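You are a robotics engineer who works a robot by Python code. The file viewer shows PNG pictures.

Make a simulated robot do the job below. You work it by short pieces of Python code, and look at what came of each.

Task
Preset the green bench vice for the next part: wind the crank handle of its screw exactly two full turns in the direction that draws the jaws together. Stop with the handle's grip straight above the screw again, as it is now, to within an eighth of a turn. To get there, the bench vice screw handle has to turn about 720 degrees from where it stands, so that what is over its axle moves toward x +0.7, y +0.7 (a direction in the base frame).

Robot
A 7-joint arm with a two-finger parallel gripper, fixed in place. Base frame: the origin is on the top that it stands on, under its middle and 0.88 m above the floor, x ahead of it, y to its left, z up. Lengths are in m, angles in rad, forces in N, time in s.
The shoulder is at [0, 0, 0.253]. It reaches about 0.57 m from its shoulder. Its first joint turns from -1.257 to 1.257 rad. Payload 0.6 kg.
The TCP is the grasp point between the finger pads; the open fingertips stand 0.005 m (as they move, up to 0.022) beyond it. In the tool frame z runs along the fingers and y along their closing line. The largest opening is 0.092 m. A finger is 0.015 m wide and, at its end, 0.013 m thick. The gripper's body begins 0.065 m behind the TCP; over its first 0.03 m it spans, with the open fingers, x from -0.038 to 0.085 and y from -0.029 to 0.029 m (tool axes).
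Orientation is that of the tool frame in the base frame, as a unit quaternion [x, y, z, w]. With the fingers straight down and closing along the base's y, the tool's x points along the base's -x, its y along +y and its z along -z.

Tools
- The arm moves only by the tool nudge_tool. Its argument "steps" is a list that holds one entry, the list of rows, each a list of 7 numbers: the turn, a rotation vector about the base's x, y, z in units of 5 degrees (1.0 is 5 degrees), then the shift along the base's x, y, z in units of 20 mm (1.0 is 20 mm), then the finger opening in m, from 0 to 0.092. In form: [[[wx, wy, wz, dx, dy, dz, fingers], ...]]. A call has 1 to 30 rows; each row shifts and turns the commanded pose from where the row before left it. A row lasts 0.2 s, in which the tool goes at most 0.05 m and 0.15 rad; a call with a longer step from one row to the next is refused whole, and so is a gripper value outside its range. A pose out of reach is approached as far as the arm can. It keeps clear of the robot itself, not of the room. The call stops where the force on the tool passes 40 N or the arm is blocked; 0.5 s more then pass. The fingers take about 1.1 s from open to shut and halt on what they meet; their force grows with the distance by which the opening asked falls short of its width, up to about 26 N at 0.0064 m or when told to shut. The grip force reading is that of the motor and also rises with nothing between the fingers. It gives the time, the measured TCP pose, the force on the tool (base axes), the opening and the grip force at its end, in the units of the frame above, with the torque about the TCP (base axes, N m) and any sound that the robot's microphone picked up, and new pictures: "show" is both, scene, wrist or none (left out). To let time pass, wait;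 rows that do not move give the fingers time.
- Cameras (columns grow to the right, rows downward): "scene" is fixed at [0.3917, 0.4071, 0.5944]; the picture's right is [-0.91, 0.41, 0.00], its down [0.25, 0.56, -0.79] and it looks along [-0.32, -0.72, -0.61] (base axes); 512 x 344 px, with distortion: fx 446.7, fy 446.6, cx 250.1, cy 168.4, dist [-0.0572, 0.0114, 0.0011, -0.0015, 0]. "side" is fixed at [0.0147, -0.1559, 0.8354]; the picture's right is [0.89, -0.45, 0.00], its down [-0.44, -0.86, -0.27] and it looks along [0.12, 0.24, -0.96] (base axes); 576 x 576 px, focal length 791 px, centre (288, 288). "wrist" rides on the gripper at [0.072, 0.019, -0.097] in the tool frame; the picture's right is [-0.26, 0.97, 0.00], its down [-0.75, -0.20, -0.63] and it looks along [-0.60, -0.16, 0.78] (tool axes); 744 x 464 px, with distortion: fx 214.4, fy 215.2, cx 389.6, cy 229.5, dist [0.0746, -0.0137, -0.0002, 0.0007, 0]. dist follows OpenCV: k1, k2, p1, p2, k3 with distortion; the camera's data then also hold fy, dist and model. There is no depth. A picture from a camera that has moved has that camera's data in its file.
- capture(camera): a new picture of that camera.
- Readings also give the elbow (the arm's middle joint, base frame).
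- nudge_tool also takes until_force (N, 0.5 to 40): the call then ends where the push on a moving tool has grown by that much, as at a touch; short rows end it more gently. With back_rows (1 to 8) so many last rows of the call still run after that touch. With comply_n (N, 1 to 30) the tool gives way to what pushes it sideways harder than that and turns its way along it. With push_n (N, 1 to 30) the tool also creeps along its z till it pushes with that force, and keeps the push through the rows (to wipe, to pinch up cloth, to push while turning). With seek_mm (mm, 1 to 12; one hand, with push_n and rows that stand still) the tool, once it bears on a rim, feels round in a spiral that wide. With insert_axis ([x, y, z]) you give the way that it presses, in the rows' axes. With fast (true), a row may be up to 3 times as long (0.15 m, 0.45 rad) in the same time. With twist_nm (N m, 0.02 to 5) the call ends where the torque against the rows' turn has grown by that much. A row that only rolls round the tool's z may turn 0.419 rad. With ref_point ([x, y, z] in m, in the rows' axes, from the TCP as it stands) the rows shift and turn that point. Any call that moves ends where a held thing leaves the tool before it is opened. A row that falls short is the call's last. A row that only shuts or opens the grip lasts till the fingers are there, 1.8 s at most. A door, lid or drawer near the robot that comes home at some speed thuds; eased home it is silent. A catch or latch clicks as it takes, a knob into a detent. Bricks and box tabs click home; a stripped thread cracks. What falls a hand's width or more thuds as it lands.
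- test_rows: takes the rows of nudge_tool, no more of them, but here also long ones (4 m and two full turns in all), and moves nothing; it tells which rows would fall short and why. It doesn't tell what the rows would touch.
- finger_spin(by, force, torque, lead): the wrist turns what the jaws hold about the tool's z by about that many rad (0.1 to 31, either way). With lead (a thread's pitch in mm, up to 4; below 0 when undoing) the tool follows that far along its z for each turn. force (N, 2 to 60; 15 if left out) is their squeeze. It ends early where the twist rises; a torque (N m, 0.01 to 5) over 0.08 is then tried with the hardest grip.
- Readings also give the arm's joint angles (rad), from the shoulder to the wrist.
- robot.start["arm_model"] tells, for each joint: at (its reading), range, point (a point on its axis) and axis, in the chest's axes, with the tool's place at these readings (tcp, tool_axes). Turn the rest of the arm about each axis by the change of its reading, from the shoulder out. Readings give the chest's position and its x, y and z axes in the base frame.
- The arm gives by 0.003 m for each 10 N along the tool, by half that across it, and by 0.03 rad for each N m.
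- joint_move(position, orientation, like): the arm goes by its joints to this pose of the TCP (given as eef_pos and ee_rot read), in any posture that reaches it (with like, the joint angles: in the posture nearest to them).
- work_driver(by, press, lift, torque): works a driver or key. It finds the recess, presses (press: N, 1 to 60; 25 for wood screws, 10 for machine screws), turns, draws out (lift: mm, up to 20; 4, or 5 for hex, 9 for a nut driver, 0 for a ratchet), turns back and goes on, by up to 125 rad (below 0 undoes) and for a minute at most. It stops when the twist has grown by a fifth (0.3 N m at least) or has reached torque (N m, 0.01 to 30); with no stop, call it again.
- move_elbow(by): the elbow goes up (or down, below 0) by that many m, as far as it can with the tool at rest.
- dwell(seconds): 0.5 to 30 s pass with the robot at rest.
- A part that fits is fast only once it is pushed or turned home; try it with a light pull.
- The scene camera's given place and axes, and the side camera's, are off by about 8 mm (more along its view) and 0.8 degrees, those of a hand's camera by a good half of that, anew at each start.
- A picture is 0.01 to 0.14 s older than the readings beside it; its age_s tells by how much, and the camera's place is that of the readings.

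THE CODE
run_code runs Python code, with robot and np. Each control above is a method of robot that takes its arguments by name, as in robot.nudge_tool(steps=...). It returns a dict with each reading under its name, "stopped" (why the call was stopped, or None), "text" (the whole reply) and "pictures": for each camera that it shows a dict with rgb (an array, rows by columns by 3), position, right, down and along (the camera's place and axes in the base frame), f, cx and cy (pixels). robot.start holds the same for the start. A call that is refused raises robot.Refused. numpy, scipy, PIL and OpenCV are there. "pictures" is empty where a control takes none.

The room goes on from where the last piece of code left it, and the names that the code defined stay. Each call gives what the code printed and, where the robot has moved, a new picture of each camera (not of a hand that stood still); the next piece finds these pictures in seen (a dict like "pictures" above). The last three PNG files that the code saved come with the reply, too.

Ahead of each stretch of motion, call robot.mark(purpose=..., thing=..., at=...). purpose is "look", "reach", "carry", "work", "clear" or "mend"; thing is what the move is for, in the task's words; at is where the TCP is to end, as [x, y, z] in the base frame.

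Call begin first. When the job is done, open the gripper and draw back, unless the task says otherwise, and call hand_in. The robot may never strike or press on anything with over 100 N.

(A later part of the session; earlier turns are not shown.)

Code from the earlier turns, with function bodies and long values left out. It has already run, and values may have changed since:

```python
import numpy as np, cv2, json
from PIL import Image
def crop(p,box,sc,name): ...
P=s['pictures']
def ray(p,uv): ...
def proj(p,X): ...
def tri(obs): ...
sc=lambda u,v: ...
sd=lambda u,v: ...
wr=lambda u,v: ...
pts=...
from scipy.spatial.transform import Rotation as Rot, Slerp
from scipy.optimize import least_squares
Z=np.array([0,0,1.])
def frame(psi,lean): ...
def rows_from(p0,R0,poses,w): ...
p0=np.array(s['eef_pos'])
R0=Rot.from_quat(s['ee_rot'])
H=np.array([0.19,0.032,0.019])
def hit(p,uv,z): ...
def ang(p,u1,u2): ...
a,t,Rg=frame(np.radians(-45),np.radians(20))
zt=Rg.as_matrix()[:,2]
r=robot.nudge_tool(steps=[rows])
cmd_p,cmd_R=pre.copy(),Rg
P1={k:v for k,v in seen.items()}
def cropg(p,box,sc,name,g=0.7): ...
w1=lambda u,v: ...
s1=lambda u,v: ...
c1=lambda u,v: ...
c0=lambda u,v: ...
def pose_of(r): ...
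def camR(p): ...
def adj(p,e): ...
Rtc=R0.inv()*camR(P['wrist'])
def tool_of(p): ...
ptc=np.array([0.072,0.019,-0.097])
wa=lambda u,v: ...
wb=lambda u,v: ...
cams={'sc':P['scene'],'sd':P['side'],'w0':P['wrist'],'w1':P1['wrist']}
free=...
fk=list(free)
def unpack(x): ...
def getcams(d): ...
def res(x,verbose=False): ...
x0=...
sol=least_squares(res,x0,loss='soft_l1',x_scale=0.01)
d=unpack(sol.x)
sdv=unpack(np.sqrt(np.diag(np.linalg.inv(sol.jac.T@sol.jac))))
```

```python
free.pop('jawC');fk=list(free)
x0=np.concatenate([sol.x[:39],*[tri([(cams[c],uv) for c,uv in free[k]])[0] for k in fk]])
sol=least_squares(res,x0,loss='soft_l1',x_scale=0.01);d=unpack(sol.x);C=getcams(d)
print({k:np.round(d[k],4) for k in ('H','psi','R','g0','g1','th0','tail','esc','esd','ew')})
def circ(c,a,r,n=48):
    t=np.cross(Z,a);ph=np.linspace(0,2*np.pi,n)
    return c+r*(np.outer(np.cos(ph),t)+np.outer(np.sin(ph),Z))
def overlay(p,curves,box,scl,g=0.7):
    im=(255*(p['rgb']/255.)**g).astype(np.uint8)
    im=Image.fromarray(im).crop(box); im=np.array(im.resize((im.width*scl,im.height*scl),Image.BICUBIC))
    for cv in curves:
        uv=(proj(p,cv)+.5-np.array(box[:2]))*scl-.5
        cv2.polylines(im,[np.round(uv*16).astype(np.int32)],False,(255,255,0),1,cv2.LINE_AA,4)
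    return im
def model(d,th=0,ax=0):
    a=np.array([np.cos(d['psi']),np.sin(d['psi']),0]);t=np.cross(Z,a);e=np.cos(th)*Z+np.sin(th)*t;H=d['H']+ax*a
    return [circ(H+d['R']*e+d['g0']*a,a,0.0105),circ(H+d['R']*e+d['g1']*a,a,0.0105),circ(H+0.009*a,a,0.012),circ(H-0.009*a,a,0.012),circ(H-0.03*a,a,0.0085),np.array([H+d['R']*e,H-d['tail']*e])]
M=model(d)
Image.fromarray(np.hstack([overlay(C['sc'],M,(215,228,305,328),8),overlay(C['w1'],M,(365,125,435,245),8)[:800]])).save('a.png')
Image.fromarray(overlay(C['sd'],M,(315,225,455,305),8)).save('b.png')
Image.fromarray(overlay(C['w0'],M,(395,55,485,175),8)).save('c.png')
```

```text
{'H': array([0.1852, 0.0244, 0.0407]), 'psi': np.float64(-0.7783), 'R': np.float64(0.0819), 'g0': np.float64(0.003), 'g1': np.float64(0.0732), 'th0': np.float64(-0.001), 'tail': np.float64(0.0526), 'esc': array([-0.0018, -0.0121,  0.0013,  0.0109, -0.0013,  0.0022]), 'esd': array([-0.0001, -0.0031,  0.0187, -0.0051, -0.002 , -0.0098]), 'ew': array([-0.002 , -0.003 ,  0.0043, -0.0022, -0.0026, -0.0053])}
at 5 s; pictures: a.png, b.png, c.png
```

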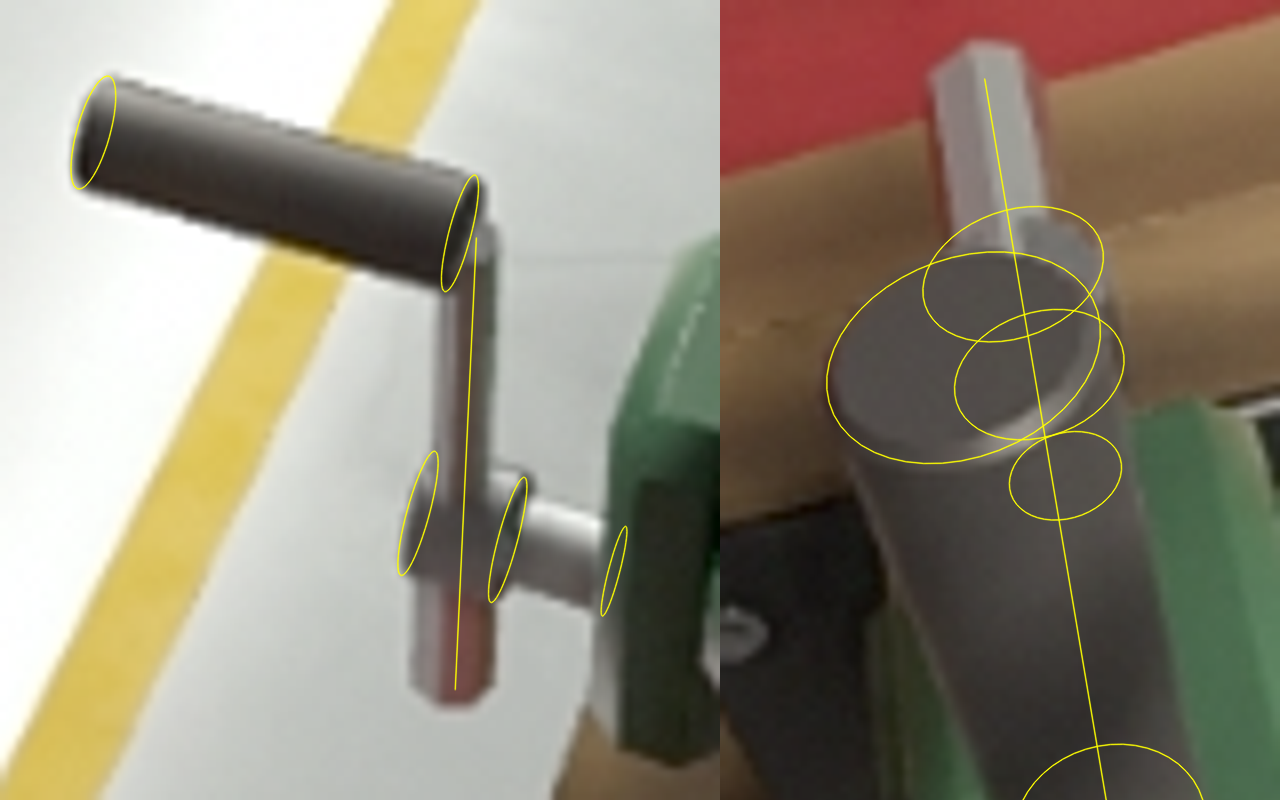

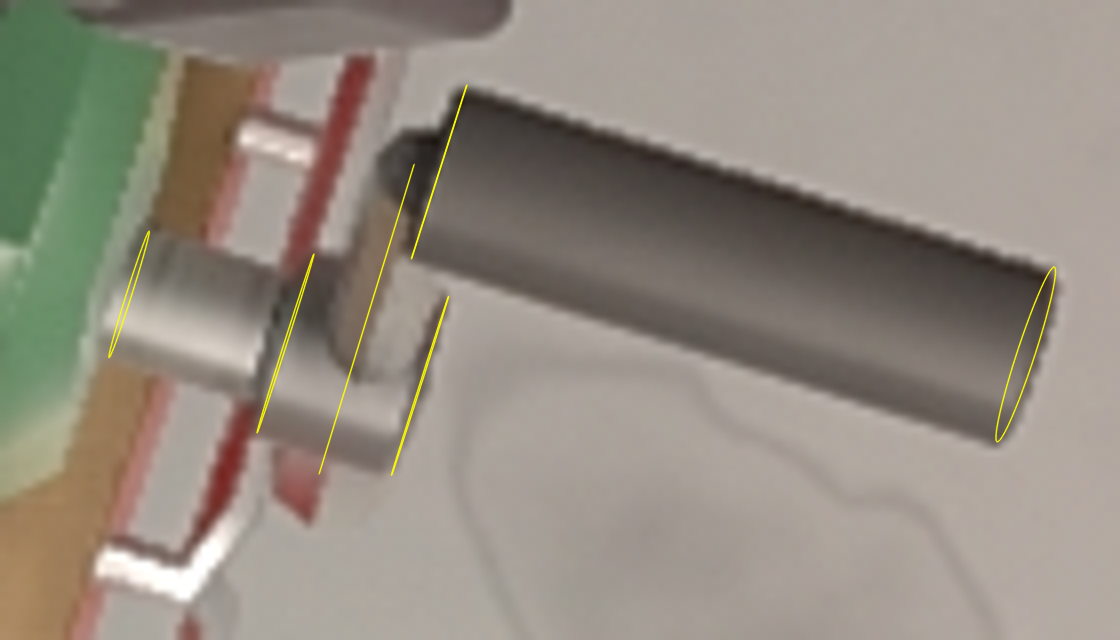

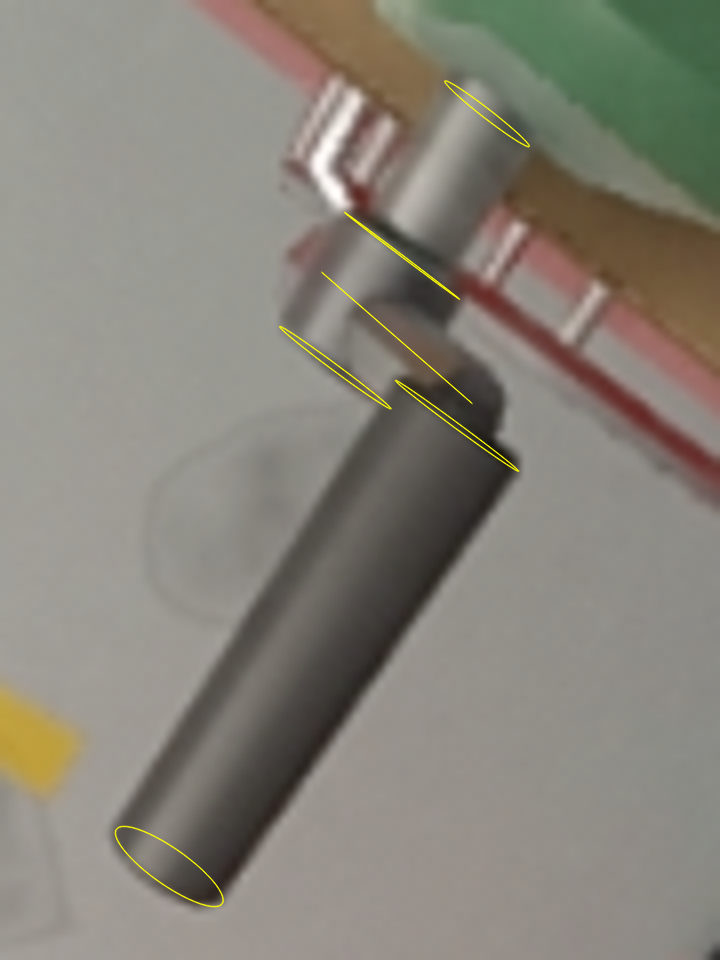

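```python
psi=np.radians(-44.8)
a=np.array([np.cos(psi),np.sin(psi),0]);t=np.cross(Z,a)
Hf=d['H'].copy();Rr=0.0815
G=Hf+d['R']*Z+0.044*a-0.002*zt
cur=tool_of(cams['w1'])[0]+d['n1']
D=G-cur;print(cur,G,D,'in tool',Rg.inv().apply(D))
u=np.array([0.15,0.45,0.75,0.93,1.0])
poses=[(cmd_p+D*x,cmd_R) for x in u]
rows=rows_from(cmd_p,cmd_R,poses,0.06+(0.04-0.06)*u)
robot.mark(purpose='reach',thing='grip of the vice crank handle',at=[float(x) for x in G])
r=robot.nudge_tool(steps=[rows],show='both');print(r['text']);cmd_p=cmd_p+D
r2=r
cropg(r['pictures']['wrist'],(300,130,520,330),5,'a.png')
cropg(r['pictures']['scene'],(180,180,330,330),6,'b.png')
```

```text
[ 0.23514078 -0.01660701  0.15931875] [ 0.2168933  -0.0070472   0.12443417] [-0.01824748  0.00955981 -0.03488459] in tool [-0.00654569  0.00614311  0.03950584]
time_s: 7.0
eef_pos: [0.2183, -0.007, 0.1243]
ee_rot: [0.91, -0.376, -0.162, -0.063]
force: [0.2, 0.4, -0.1]
wrist_torque: [-0.03, 0.03, 0.0]
width: 0.0406
grip_force: 0.2
joint angles: [0.679, 0.6, 0.709, 1.791, 0.323, 1.115, -2.644]
elbow: [0.104, -0.0631, 0.3995]
joints allow a turn about the tool's z of: [6.109, -1.047]
chest position: [-0.0007, 0.0001, 0.2531]
chest axes: [[1.0, 0.0, 0.0], [0.0, 1.0, 0.0], [0.0, 0.0, 1.0]]
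at 7 s; pictures: scene, wrist, side, a.png, b.png
```

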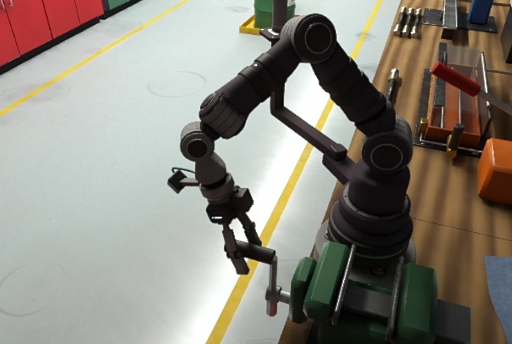

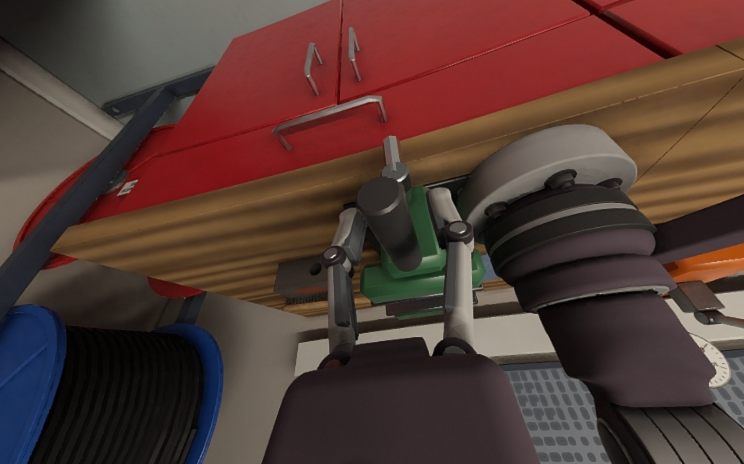

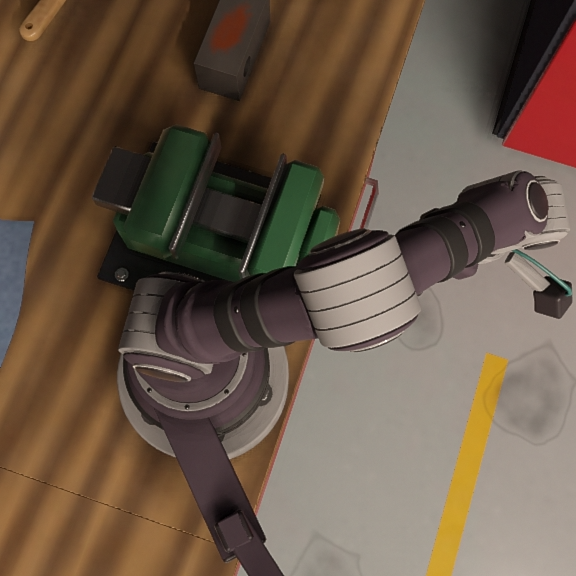

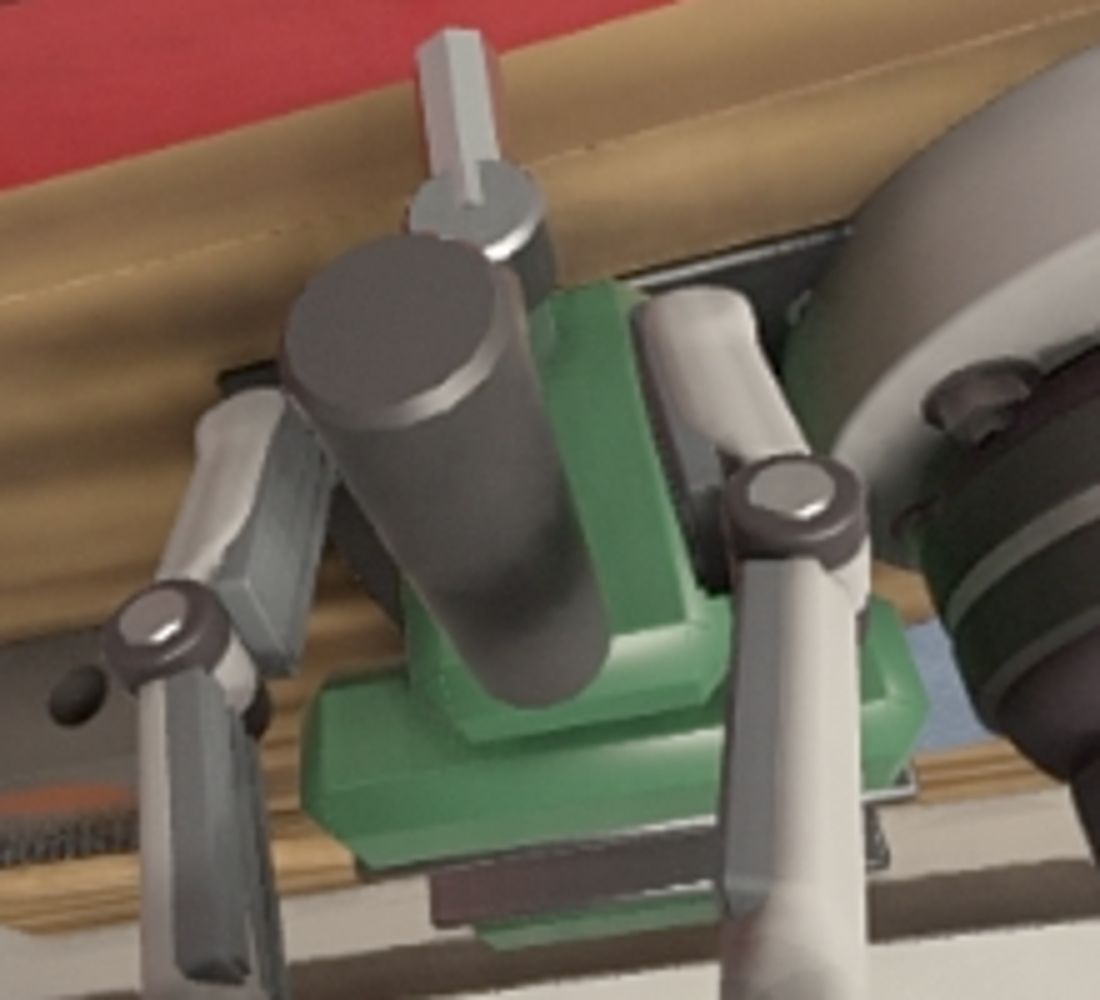

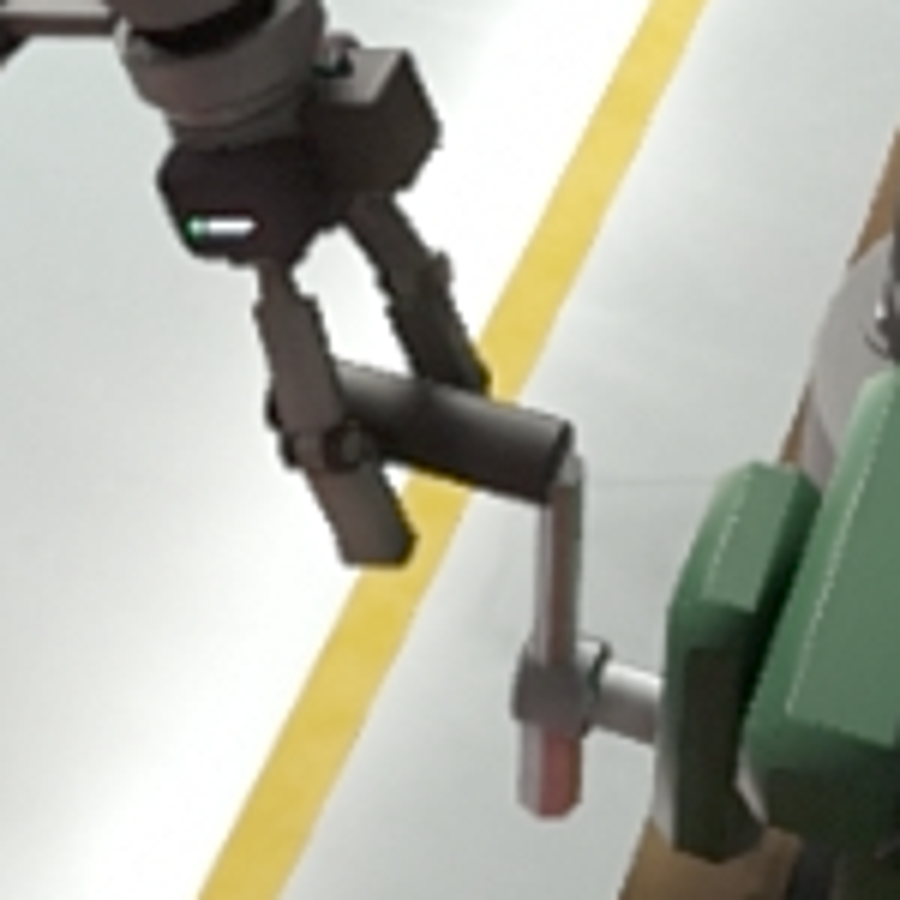

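```python
W2=r2['pictures']['wrist']
w2=lambda u,v:(300+u/5-.5,130+v/5-.5)
cams['w2']=W2
def res2(x,verbose=False):
    xb=x[:-4];n2=x[-4:-1];hf=x[-1]
    out=list(res(xb));d=unpack(xb)
    c=adj(W2,d['ew']);c['position']=c['position']+n2
    a=np.array([np.cos(d['psi']),np.sin(d['psi']),0]);t=np.cross(Z,a);e=np.cos(d['th0'])*Z+np.sin(d['th0'])*t
    def ob(name,X,uv,sg=0.6):
        rr=proj(c,X)[0]-uv;out.extend(rr/sg)
        if verbose:print(name,rr.round(2))
    ob('outer',d['H']+d['R']*e+d['g1']*a,w2(393,327));ob('inner',d['H']+d['R']*e+d['g0']*a,w2(533,647),1.)
    ob('hubface',d['H']+hf*a,w2(476,210),0.5);out.append((hf-0.009)/0.0007)
    ob('tail',d['H']-d['tail']*e,w2(455,50),1.)
    for k,uv in (('noseA',(455,712)),('noseB',(700,672)),('noseC',(473,743)),('jawA',(345,835)),('jawB',(372,868)),('rearA',(497,948))):
        ob(k,d['F'][fk.index(k)],w2(*uv),0.8)
    out.extend(n2/0.001)
    return np.array(out)
sol2=least_squares(res2,np.concatenate([sol.x,[0,0,0,0.009]]),loss='soft_l1',x_scale=0.01);res2(sol2.x,True)
d2=unpack(sol2.x[:-4]);sd2=unpack(np.sqrt(np.diag(np.linalg.inv(sol2.jac.T@sol2.jac)))[:-4])
print({k:(np.round(d2[k],4),np.round(sd2[k],4)) for k in ('H','psi','R','g0','g1','th0')},sol2.x[-4:])
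pp,RR=tool_of(W2);pp=pp+sol2.x[-4:-1]
a2=np.array([np.cos(d2['psi']),np.sin(d2['psi']),0])
print('grip pt in tool',RR.inv().apply(d2['H']+d2['R']*Z+0.044*a2-pp),'axis in tool',RR.inv().apply(a2))
```

```text
outer [ 0.04 -0.03]
inner [ 0.82 -2.46]
hubface [-0.33 -0.07]
tail [0.8  0.36]
noseA [0.23 0.28]
noseB [-0.86  0.72]
noseC [ 0.15 -0.37]
jawA [-1.35  0.9 ]
jawB [ 0.69 -0.51]
rearA [ 0.63 -0.16]
{'H': (array([0.185 , 0.0245, 0.0429]), array([0.001 , 0.001 , 0.0021])), 'psi': (np.float64(-0.7797), np.float64(0.0078)), 'R': (np.float64(0.0805), np.float64(0.0014)), 'g0': (np.float64(0.0031), np.float64(0.0007)), 'g1': (np.float64(0.0732), np.float64(0.0008)), 'th0': (np.float64(0.0031), np.float64(0.0063))} [-0.00017692 -0.00026244 -0.00052433  0.00872293]
grip pt in tool [-0.00032133 -0.0003963   0.0027612 ] axis in tool [ 0.93993155 -0.00527987 -0.34132215]
at 7 s; pictures: none, as the robot has not moved
```

```python
robot.mark(purpose='reach',thing='grip of the vice crank handle',at=[float(x) for x in G])
r=robot.nudge_tool(steps=[[[0,0,0,0,0,0,0.0]]],show='both');print(r['text']);r3=r
cropg(r['pictures']['wrist'],(300,130,520,330),5,'a.png')
```

```text
time_s: 8.0
eef_pos: [0.2188, -0.0065, 0.1244]
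ee_rot: [0.91, -0.377, -0.16, -0.064]
force: [2.7, 1.9, 0.7]
mean force: [1.66, 1.39, 0.08]
wrist_torque: [0.0, 0.05, -0.01]
width: 0.0204
grip_force: 25.6
joint angles: [0.677, 0.602, 0.71, 1.789, 0.323, 1.114, -2.642]
elbow: [0.104, -0.0631, 0.3995]
joints allow a turn about the tool's z of: [6.109, -1.047]
chest position: [-0.0007, 0.0001, 0.2531]
chest axes: [[1.0, 0.0, 0.0], [0.0, 1.0, 0.0], [0.0, 0.0, 1.0]]
at 8 s; pictures: scene, wrist, side, a.png
```

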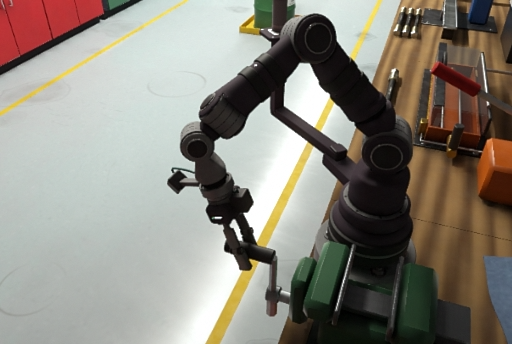

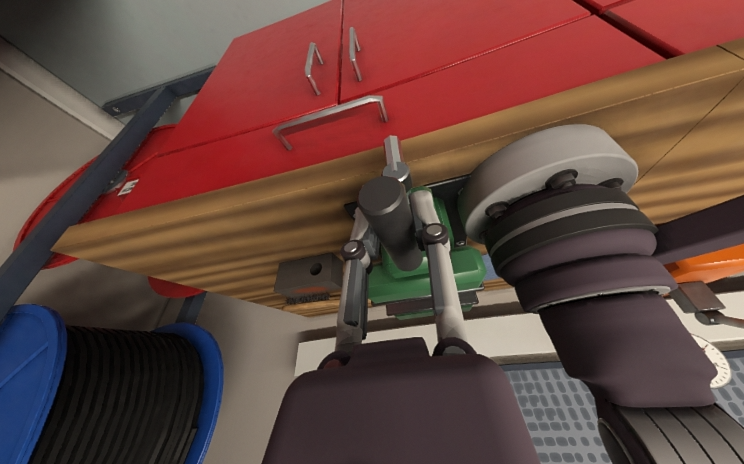

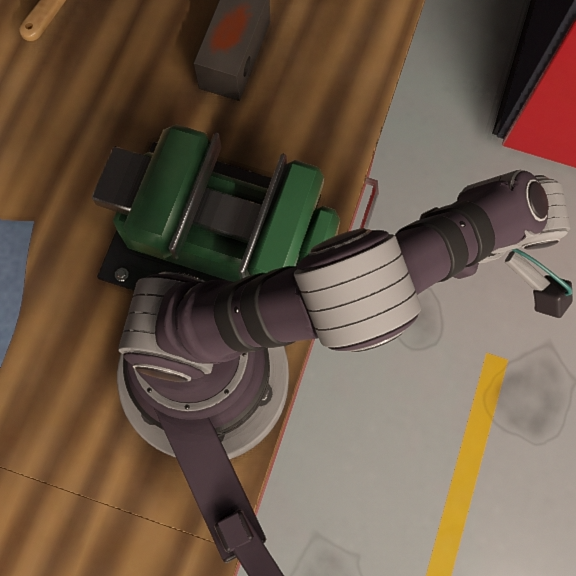

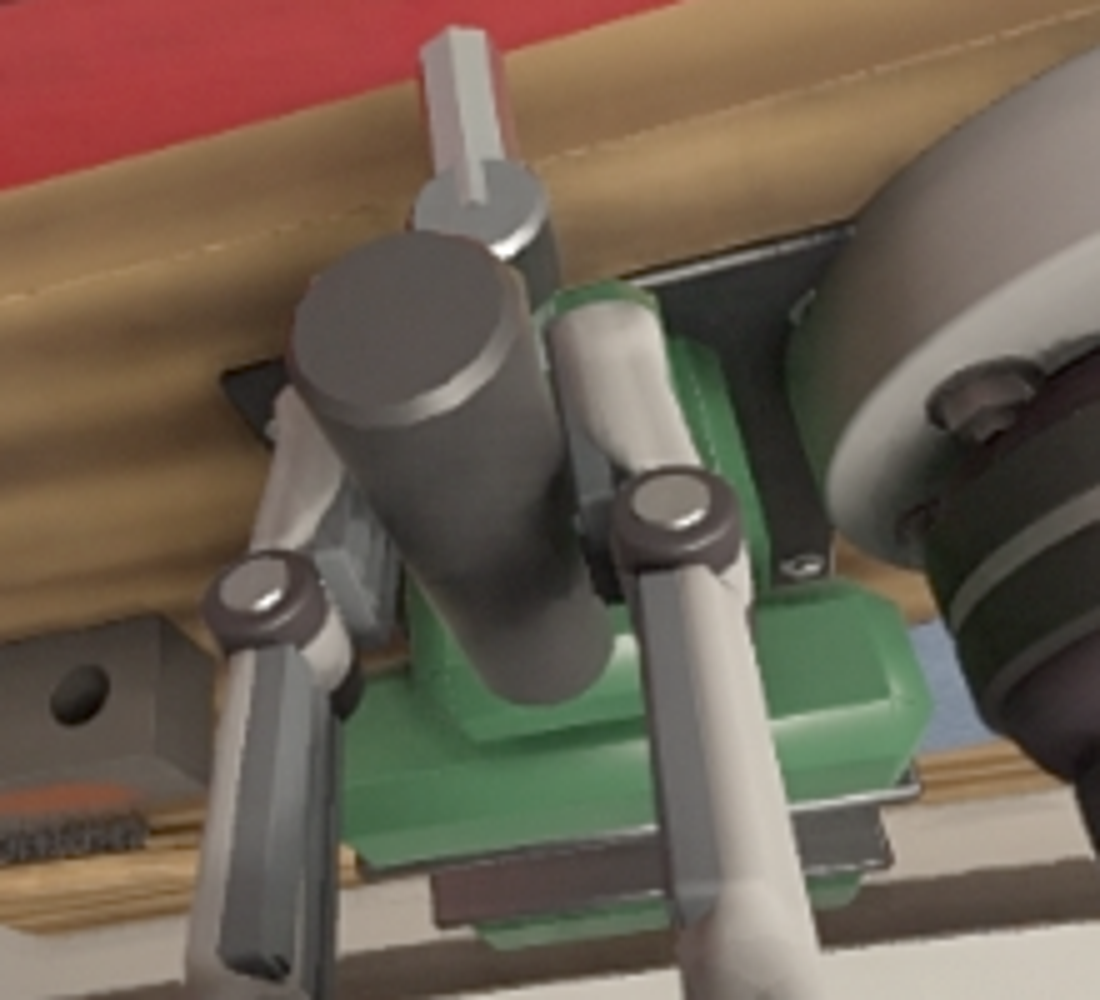

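```python
Rr=0.0805
Cc=cmd_p+0.0006*t-Rr*Z
th=0.0
log=[]
def cpos(thd,ax=0):
    q=np.radians(thd);return Cc+Rr*(np.sin(q)*t+np.cos(q)*Z)+ax*a
def wind(to,step=8.,lead=0.,ax0=0.):
    global th,cmd_p
    n=int(np.ceil(abs(to-th)/step))+1
    v=np.ones(n);v[0]=v[-1]=0.5
    ths=th+(to-th)*np.cumsum(v)/v.sum()
    tgt=np.array([cpos(x,ax0-lead*x/360) for x in ths])
    rows=rows_from(cmd_p,cmd_R,[(p,cmd_R) for p in tgt],0.0)
    robot.mark(purpose='work',thing='crank handle of the vice screw',at=[float(x) for x in tgt[-1]])
    r=robot.nudge_tool(steps=[rows],show='both');print(r['text'])
    if r['stopped'] is None: th=to;cmd_p=tgt[-1]
    q=np.radians(to);er=np.sin(q)*t+np.cos(q)*Z;et=np.cos(q)*t-np.sin(q)*Z
    F=np.array(r['force']);T=np.array(r['wrist_torque']);e=np.array(r['eef_pos'])-tgt[-1]
    print('stopped',r['stopped'],'F rad/tan/ax',np.round([F@er,F@et,F@a],1),'T a/t/z',np.round([T@a,T@t,T[2]],2),'pos err rad/tan/ax mm',np.round([1e3*e@er,1e3*e@et,1e3*e@a],1))
    log.append((to,r))
    cropg(r['pictures']['wrist'],(260,110,560,370),4,'a.png')
    return r
print('free offset',np.array(r2['eef_pos'])-cmd_p)
r=wind(60,7.5)
```

```text
free offset [-0.00119722 -0.00081511 -0.00119697]
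time_s: 10.2
eef_pos: [0.2658, 0.0423, 0.0839]
ee_rot: [0.909, -0.377, -0.163, -0.063]
force: [-3.5, -3.4, 0.3]
wrist_torque: [-0.07, 0.06, -0.03]
width: 0.0204
grip_force: 26.3
joint angles: [0.328, 0.902, 0.592, 1.45, 0.407, 1.084, -2.576]
elbow: [0.1566, -0.0394, 0.354]
joints allow a turn about the tool's z of: [6.109, -1.571]
chest position: [-0.0007, 0.0001, 0.2531]
chest axes: [[1.0, 0.0, 0.0], [0.0, 1.0, 0.0], [0.0, 0.0, 1.0]]
stopped None F rad/tan/ax [-4.1 -2.7 -0.1] T a/t/z [-0.09 -0.01 -0.03] pos err rad/tan/ax mm [-3.5 -0.5 -1.3]
at 10 s; pictures: scene, wrist, side, a.png
```

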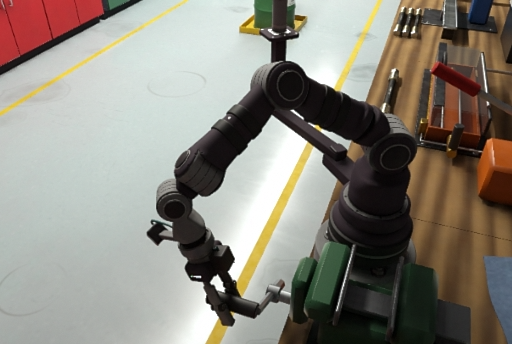

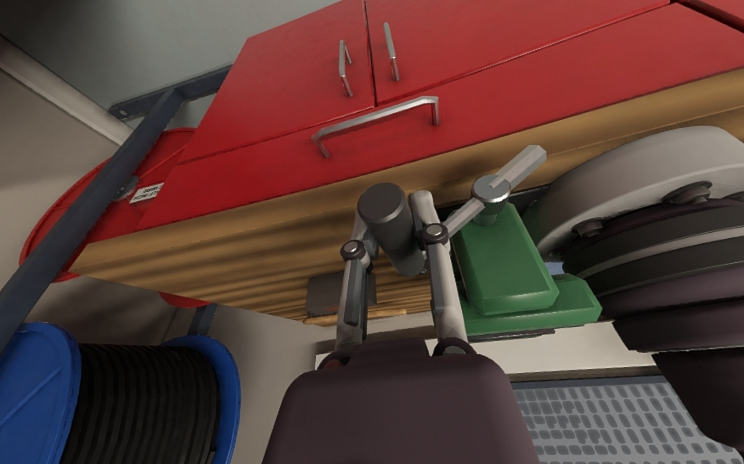

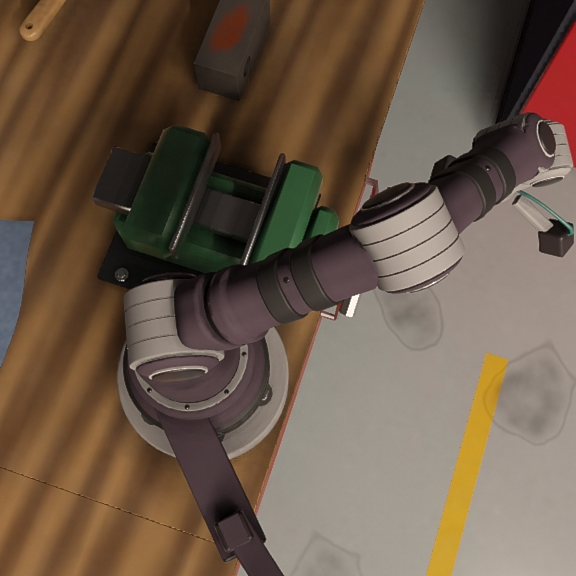

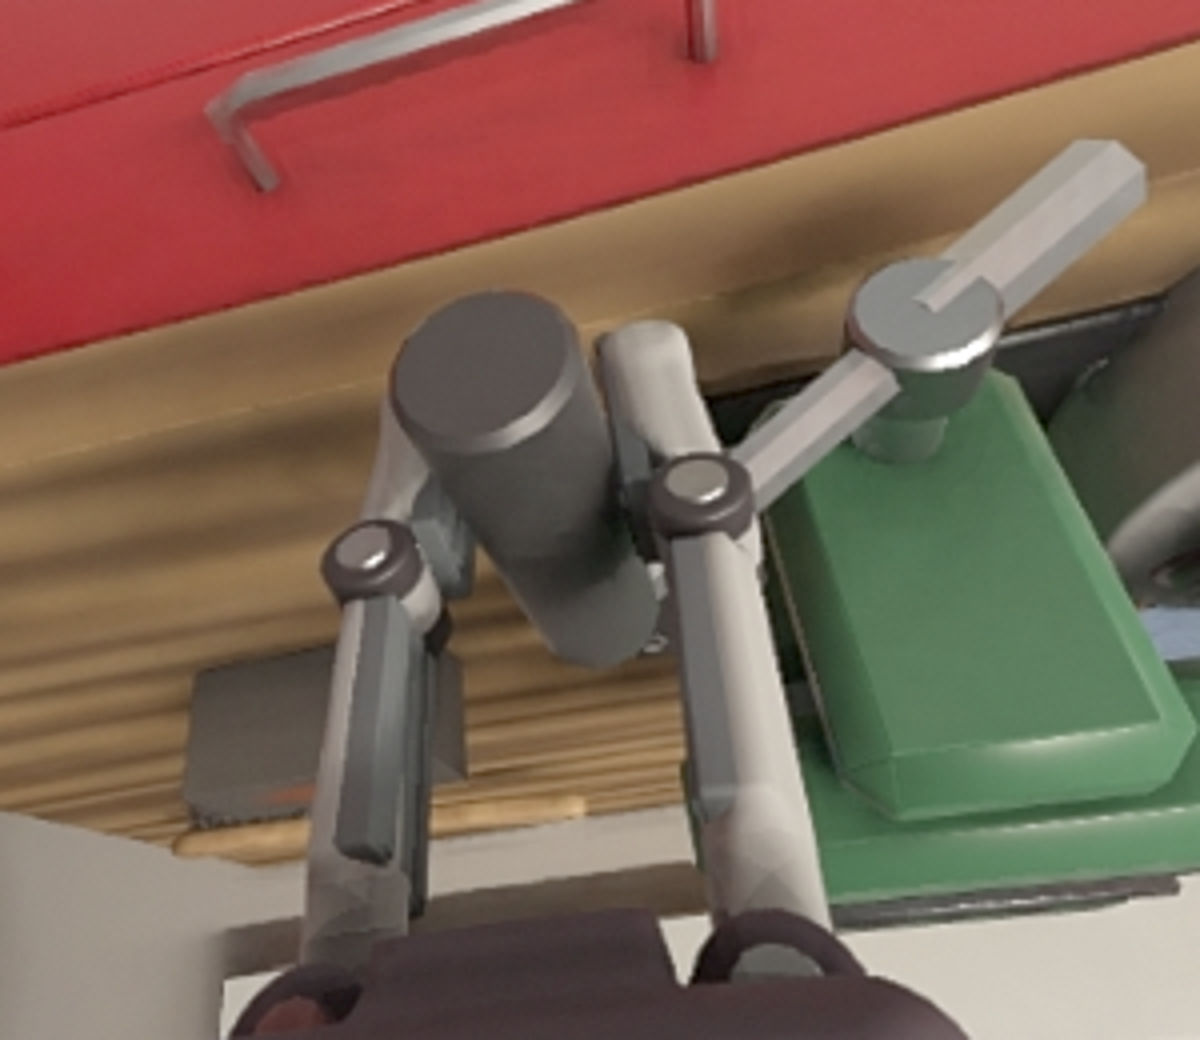

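```python
ew=d2['ew']
def wcam(r): return adj(r['pictures']['wrist'],ew)
w4=lambda u,v:(260+u/4-.5,110+v/4-.5)
def onplane(c,uv,P0,n):
    o,v=ray(c,uv);return o+v*((P0-o)@n)/(v@n)
Hf=d2['H']
for nm,rr,uo,uh in (('open',r2,w2(393,327),w2(476,210)),('shut',r3,w2(400,324),w2(480,209)),('60',r,w4(485,368),w4(926,308))):
    c=wcam(rr);pp,RR=tool_of(rr['pictures']['wrist'])
    Go=onplane(c,uo,Hf+d2['g1']*a,a);Hh=onplane(c,uh,Hf+0.0088*a,a)
    v=Go-Hf;h=Hh-Hf
    print(nm,'grip t,z',np.round([v@t,v[2]],4),'hub t,z',np.round([h@t,h[2]],4),'R',np.hypot((v-h)@t,(v-h)[2]).round(4),'ang',np.degrees(np.arctan2((v-h)@t,(v-h)[2])).round(1),'grip in tool',RR.inv().apply(Go-0.029*a-pp).round(4),'tool',((pp-Hf)@np.stack([a,t,Z],1)).round(4))
A=P1['side']['rgb'];B=seen['side']['rgb']
def pair(A,B,box,scl,name):
    ims=[]
    for X in (A,B):
        im=Image.fromarray((255*(X/255.)**.7).astype(np.uint8)).crop(box);ims.append(np.array(im.resize((im.width*scl,im.height*scl),Image.BICUBIC)))
    Image.fromarray(np.vstack(ims)).save(name)
pair(P['scene']['rgb'],seen['scene']['rgb'],(200,235,480,344),5,'a.png')
def shift(A,B,box):
    x0,y0,x1,y1=box
    g=lambda X:cv2.GaussianBlur(cv2.cvtColor(X,cv2.COLOR_RGB2GRAY).astype(np.float32),(0,0),0.8)
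    Wm=np.array([[1,0,x0],[0,1,y0]],np.float32)
    cc,Wm=cv2.findTransformECC(g(A)[y0:y1,x0:x1].copy(),g(B),Wm,cv2.MOTION_TRANSLATION,(3,100,1e-6),None,1)
    return np.round(Wm[:,2]-[x0,y0],2),round(cc,3)
print('side front jaw',shift(A,B,(272,148,330,200)),'rear jaw',shift(A,B,(150,120,225,175)))
print('scene front jaw',shift(P['scene']['rgb'],seen['scene']['rgb'],(300,262,345,322)),'rear',shift(P['scene']['rgb'],seen['scene']['rgb'],(390,262,440,335)))
```

```text
open grip t,z [0.0007 0.0811] hub t,z [0.     0.0009] R 0.0802 ang 0.5 grip in tool [-0.0001 -0.0007  0.0026] tool [0.0452 0.     0.0835]
shut grip t,z [0.0007 0.081 ] hub t,z [-0.      0.0008] R 0.0801 ang 0.5 grip in tool [-0.     -0.0001  0.0028] tool [0.0452 0.0006 0.0835]
60 grip t,z [0.0681 0.0443] hub t,z [0.0001 0.0009] R 0.0806 ang 57.4 grip in tool [-0.0013  0.0003 -0.0014] tool [0.045  0.0684 0.0425]
side front jaw (array([-1.23,  0.34]), 0.893) rear jaw (array([-0.18,  0.19]), 0.678)
scene front jaw (array([0.72, 0.19]), 0.996) rear (array([-0.22,  0.96]), 0.736)
at 10 s; pictures: a.png
```

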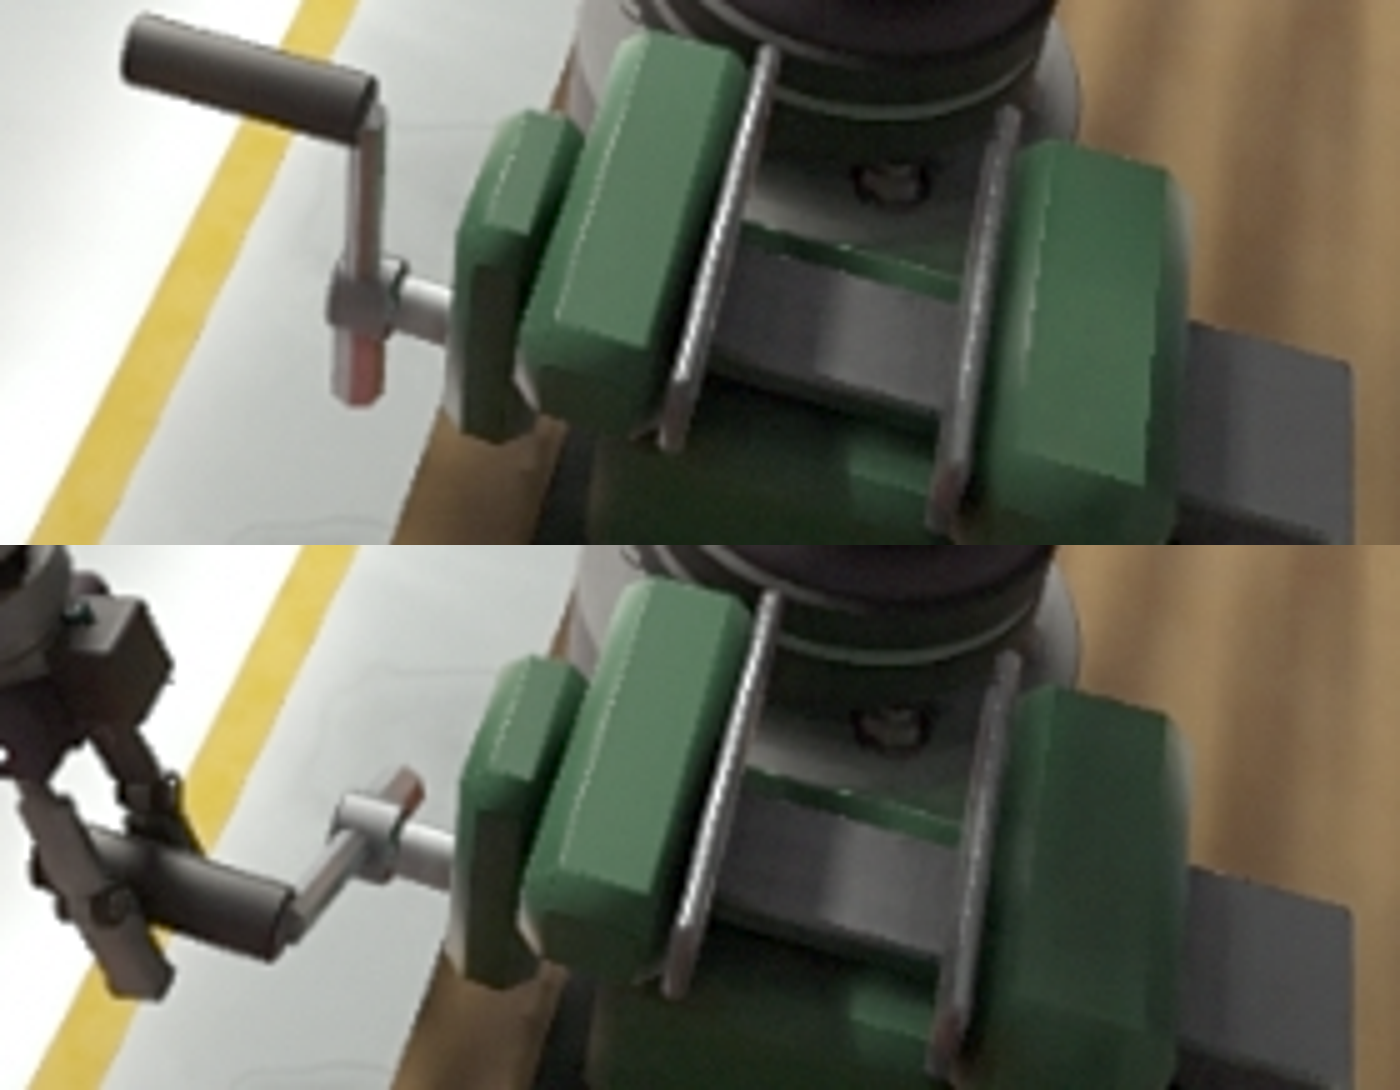

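```python
def big(X,box,scl,g=0.55):
    im=Image.fromarray((255*(X/255.)**g).astype(np.uint8)).crop(box);return np.array(im.resize((im.width*scl,im.height*scl),Image.LANCZOS))
Image.fromarray(np.hstack([big(rr['pictures']['wrist']['rgb'],(350,168,432,282),8) for rr in (r3,r)])).save('a.png')
S0=P['scene']['rgb'];S1=seen['scene']['rgb']
print('nose',shift(S0,S1,(288,280,300,320)),'nose top',shift(S0,S1,(292,254,312,280)),'jaw',shift(S0,S1,(318,240,358,310)))
print('side nose',shift(r3['pictures'].get('side',P1['side'])['rgb'],seen['side']['rgb'],(318,203,338,214)))
```

```text
nose (array([ 0.76, -0.13]), 0.995) nose top (array([0.54, 0.08]), 0.997) jaw (array([0.68, 0.34]), 0.995)
side nose (array([-1.14,  0.17]), 0.864)
at 10 s; pictures: a.png
```

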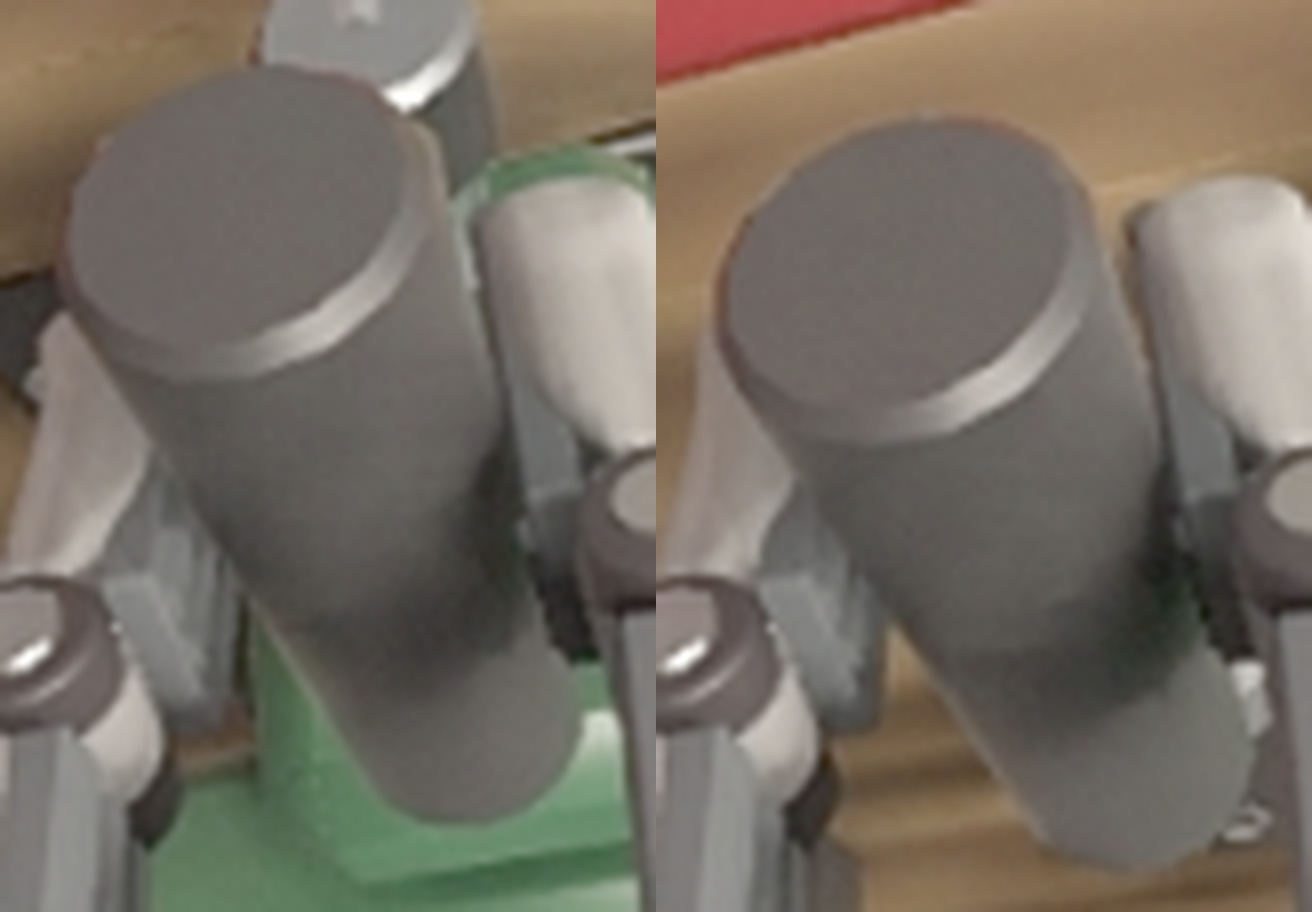

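```python
# pad extent in the tool frame
c=adj(P1['wrist'],ew);pp,RR=tool_of(P1['wrist']);yv=RR.as_matrix()[:,1]
for uv in ((322,220),(366,308),(243,432),(303,505),(303,517)):
    print(RR.inv().apply(onplane(c,wb(*uv),pp-0.02985*yv,yv)-pp).round(4))
print('pins z',d2['pin'])
# quasi-static model: fixed round grip between two pads
from scipy.optimize import brentq
def sim(path,mu,th0,N=26,f0=2.3,kt=2800,kz=3400,R=0.0805,rg=0.0105,sl0=0.):
    # path: hand (t,z) about the axis. Viscous-regularised friction; returns angle, force, slip
    q=np.radians(th0);sl=sl0;out=[]   # sl = grip z - loaded hand z
    for (t0,z0),(t1,z1) in zip(path[:-1],path[1:]):
        for k in range(1,11):
            ht,hz=t0+(t1-t0)*k/10,z0+(z1-z0)*k/10
            def inner(qn):
                dq=qn-q;Ft=kt*(ht-R*np.sin(qn));Ni=max(N+Ft/2,0);No=max(N-Ft/2,0)
                if abs(Ft)>2*N: Ni,No=(Ft,0) if Ft>0 else (0,-Ft)
                fi=lambda ds:-mu*Ni*np.tanh((ds+rg*dq)/2e-6);fo=lambda ds:-mu*No*np.tanh((ds-rg*dq)/2e-6)
                ds=brentq(lambda ds:fi(ds)+fo(ds)-kz*(hz-(R*np.cos(qn)-sl-ds)),-.05,.05,xtol=1e-11)
                Fz=fi(ds)+fo(ds)
                return Ft*np.cos(qn)-Fz*np.sin(qn)+(fi(ds)-fo(ds))*rg/R-f0*np.tanh(dq/1e-5),ds,Ft,Fz
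            qn=brentq(lambda x:inner(x)[0],q-0.15,q+0.15,xtol=1e-10)
            _,ds,Ft,Fz=inner(qn);q=qn;sl+=ds
        out.append((np.degrees(q),Ft,Fz,sl*1e3))
    return np.array(out)
ths=np.arange(0,361,7.5)
path=np.stack([Rr*np.sin(np.radians(ths)),Rr*np.cos(np.radians(ths))],1)
np.set_printoptions(suppress=True,linewidth=200)
for mu in (0.14,0.4,1.0):
    o=sim(path,mu,0);print('mu',mu);print(np.round(np.c_[ths[1:],o][1::2].T,1))
```

```text
[ 0.0073 -0.0299  0.0169]
[-0.0073 -0.0298  0.0173]
[ 0.0096 -0.0299 -0.021 ]
[-0.0035 -0.0298 -0.0189]
[-0.004  -0.0299 -0.02  ]
pins z [ 0.00878224  0.00968602 -0.03355797 -0.02142824]
mu 0.14
[[ 15.   30.   45.   60.   75.   90.  105.  120.  135.  150.  165.  180.  195.  210.  225.  240.  255.  270.  285.  300.  315.  330.  345.  360. ]
 [ 14.1  29.   43.6  57.6  70.8  84.1  97.3 111.  130.3 148.  164.1 179.2 194.1 209.  223.6 237.6 250.8 264.1 277.3 291.  310.3 328.  344.1 359.2]
 [  3.2   3.4   4.    5.    4.8   1.2  -5.8 -15.2 -12.5  -6.6  -3.5  -3.3  -3.2  -3.4  -4.   -5.   -4.8  -1.2   5.8  15.2  12.5   6.6   3.5   3.3]
 [ -0.5  -0.5  -0.6  -0.7  -1.6  -2.8  -2.1   2.4   7.3   5.6   0.5   0.5   0.5   0.5   0.6   0.7   1.6   2.8   2.1  -2.4  -7.3  -5.6  -0.5  -0.5]
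 [  0.2   0.6   1.2   2.7   5.1   7.5   9.9  12.1   7.    3.1   0.5   0.1  -0.2  -0.6  -1.2  -2.7  -5.1  -7.5  -9.9 -12.1  -7.   -3.1  -0.5  -0.1]]
mu 0.4
[[ 15.   30.   45.   60.   75.   90.  105.  120.  135.  150.  165.  180.  195.  210.  225.  240.  255.  270.  285.  300.  315.  330.  345.  360. ]
 [ 13.8  28.6  43.2  57.2  70.5  83.8  97.1 110.6 125.2 144.3 162.6 179.  194.  208.6 223.2 237.2 250.5 263.8 277.1 290.6 305.2 324.3 342.6 359. ]
 [  4.7   4.7   5.    5.7   5.2   1.3  -6.  -15.8 -24.7 -18.8  -9.1  -3.9  -3.9  -4.7  -5.   -5.7  -5.2  -1.3   6.   15.8  24.7  18.8   9.1   3.9]
 [ -1.9  -1.9  -2.   -2.3  -3.3  -4.4  -3.5   1.3  11.6  20.5  18.9  11.8   3.8   1.9   2.    2.3   3.3   4.4   3.5  -1.3 -11.6 -20.5 -18.9 -11.8]
 [ -0.1   0.4   1.1   2.7   5.    7.4   9.9  12.3  13.9  10.4   6.5   3.5   0.7  -0.4  -1.1  -2.7  -5.   -7.4  -9.9 -12.3 -13.9 -10.4  -6.5  -3.5]]
mu 1.0
[[ 15.   30.   45.   60.   75.   90.  105.  120.  135.  150.  165.  180.  195.  210.  225.  240.  255.  270.  285.  300.  315.  330.  345.  360. ]
 [ 13.   28.   42.7  56.8  70.2  83.6  97.  110.6 124.6 139.3 158.7 178.5 195.6 210.8 224.9 238.5 251.9 265.3 278.7 292.2 306.2 320.7 339.4 358.3]
 [  7.6   6.7   6.4   6.6   5.6   1.4  -6.  -15.8 -26.2 -34.3 -23.6  -5.7   2.4   2.6  -0.3  -3.   -3.5  -0.8   5.1  13.4  22.6  29.9  21.    6.8]
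 [ -7.6  -6.7  -6.4  -6.6  -7.4  -8.1  -6.7  -1.4   9.7  27.4  42.1  39.   27.6  17.1  10.6   8.    7.8   8.1   6.8   2.1  -7.7 -23.6 -35.5 -31.8]
 [ -1.6  -0.6   0.3   1.9   4.3   6.7   9.1  11.6  14.1  16.8  15.2  11.5   8.4   5.6   3.    0.6  -1.9  -4.3  -6.7  -9.2 -11.7 -14.3 -12.8  -9.4]]
at 10 s; pictures: none, as the robot has not moved
```

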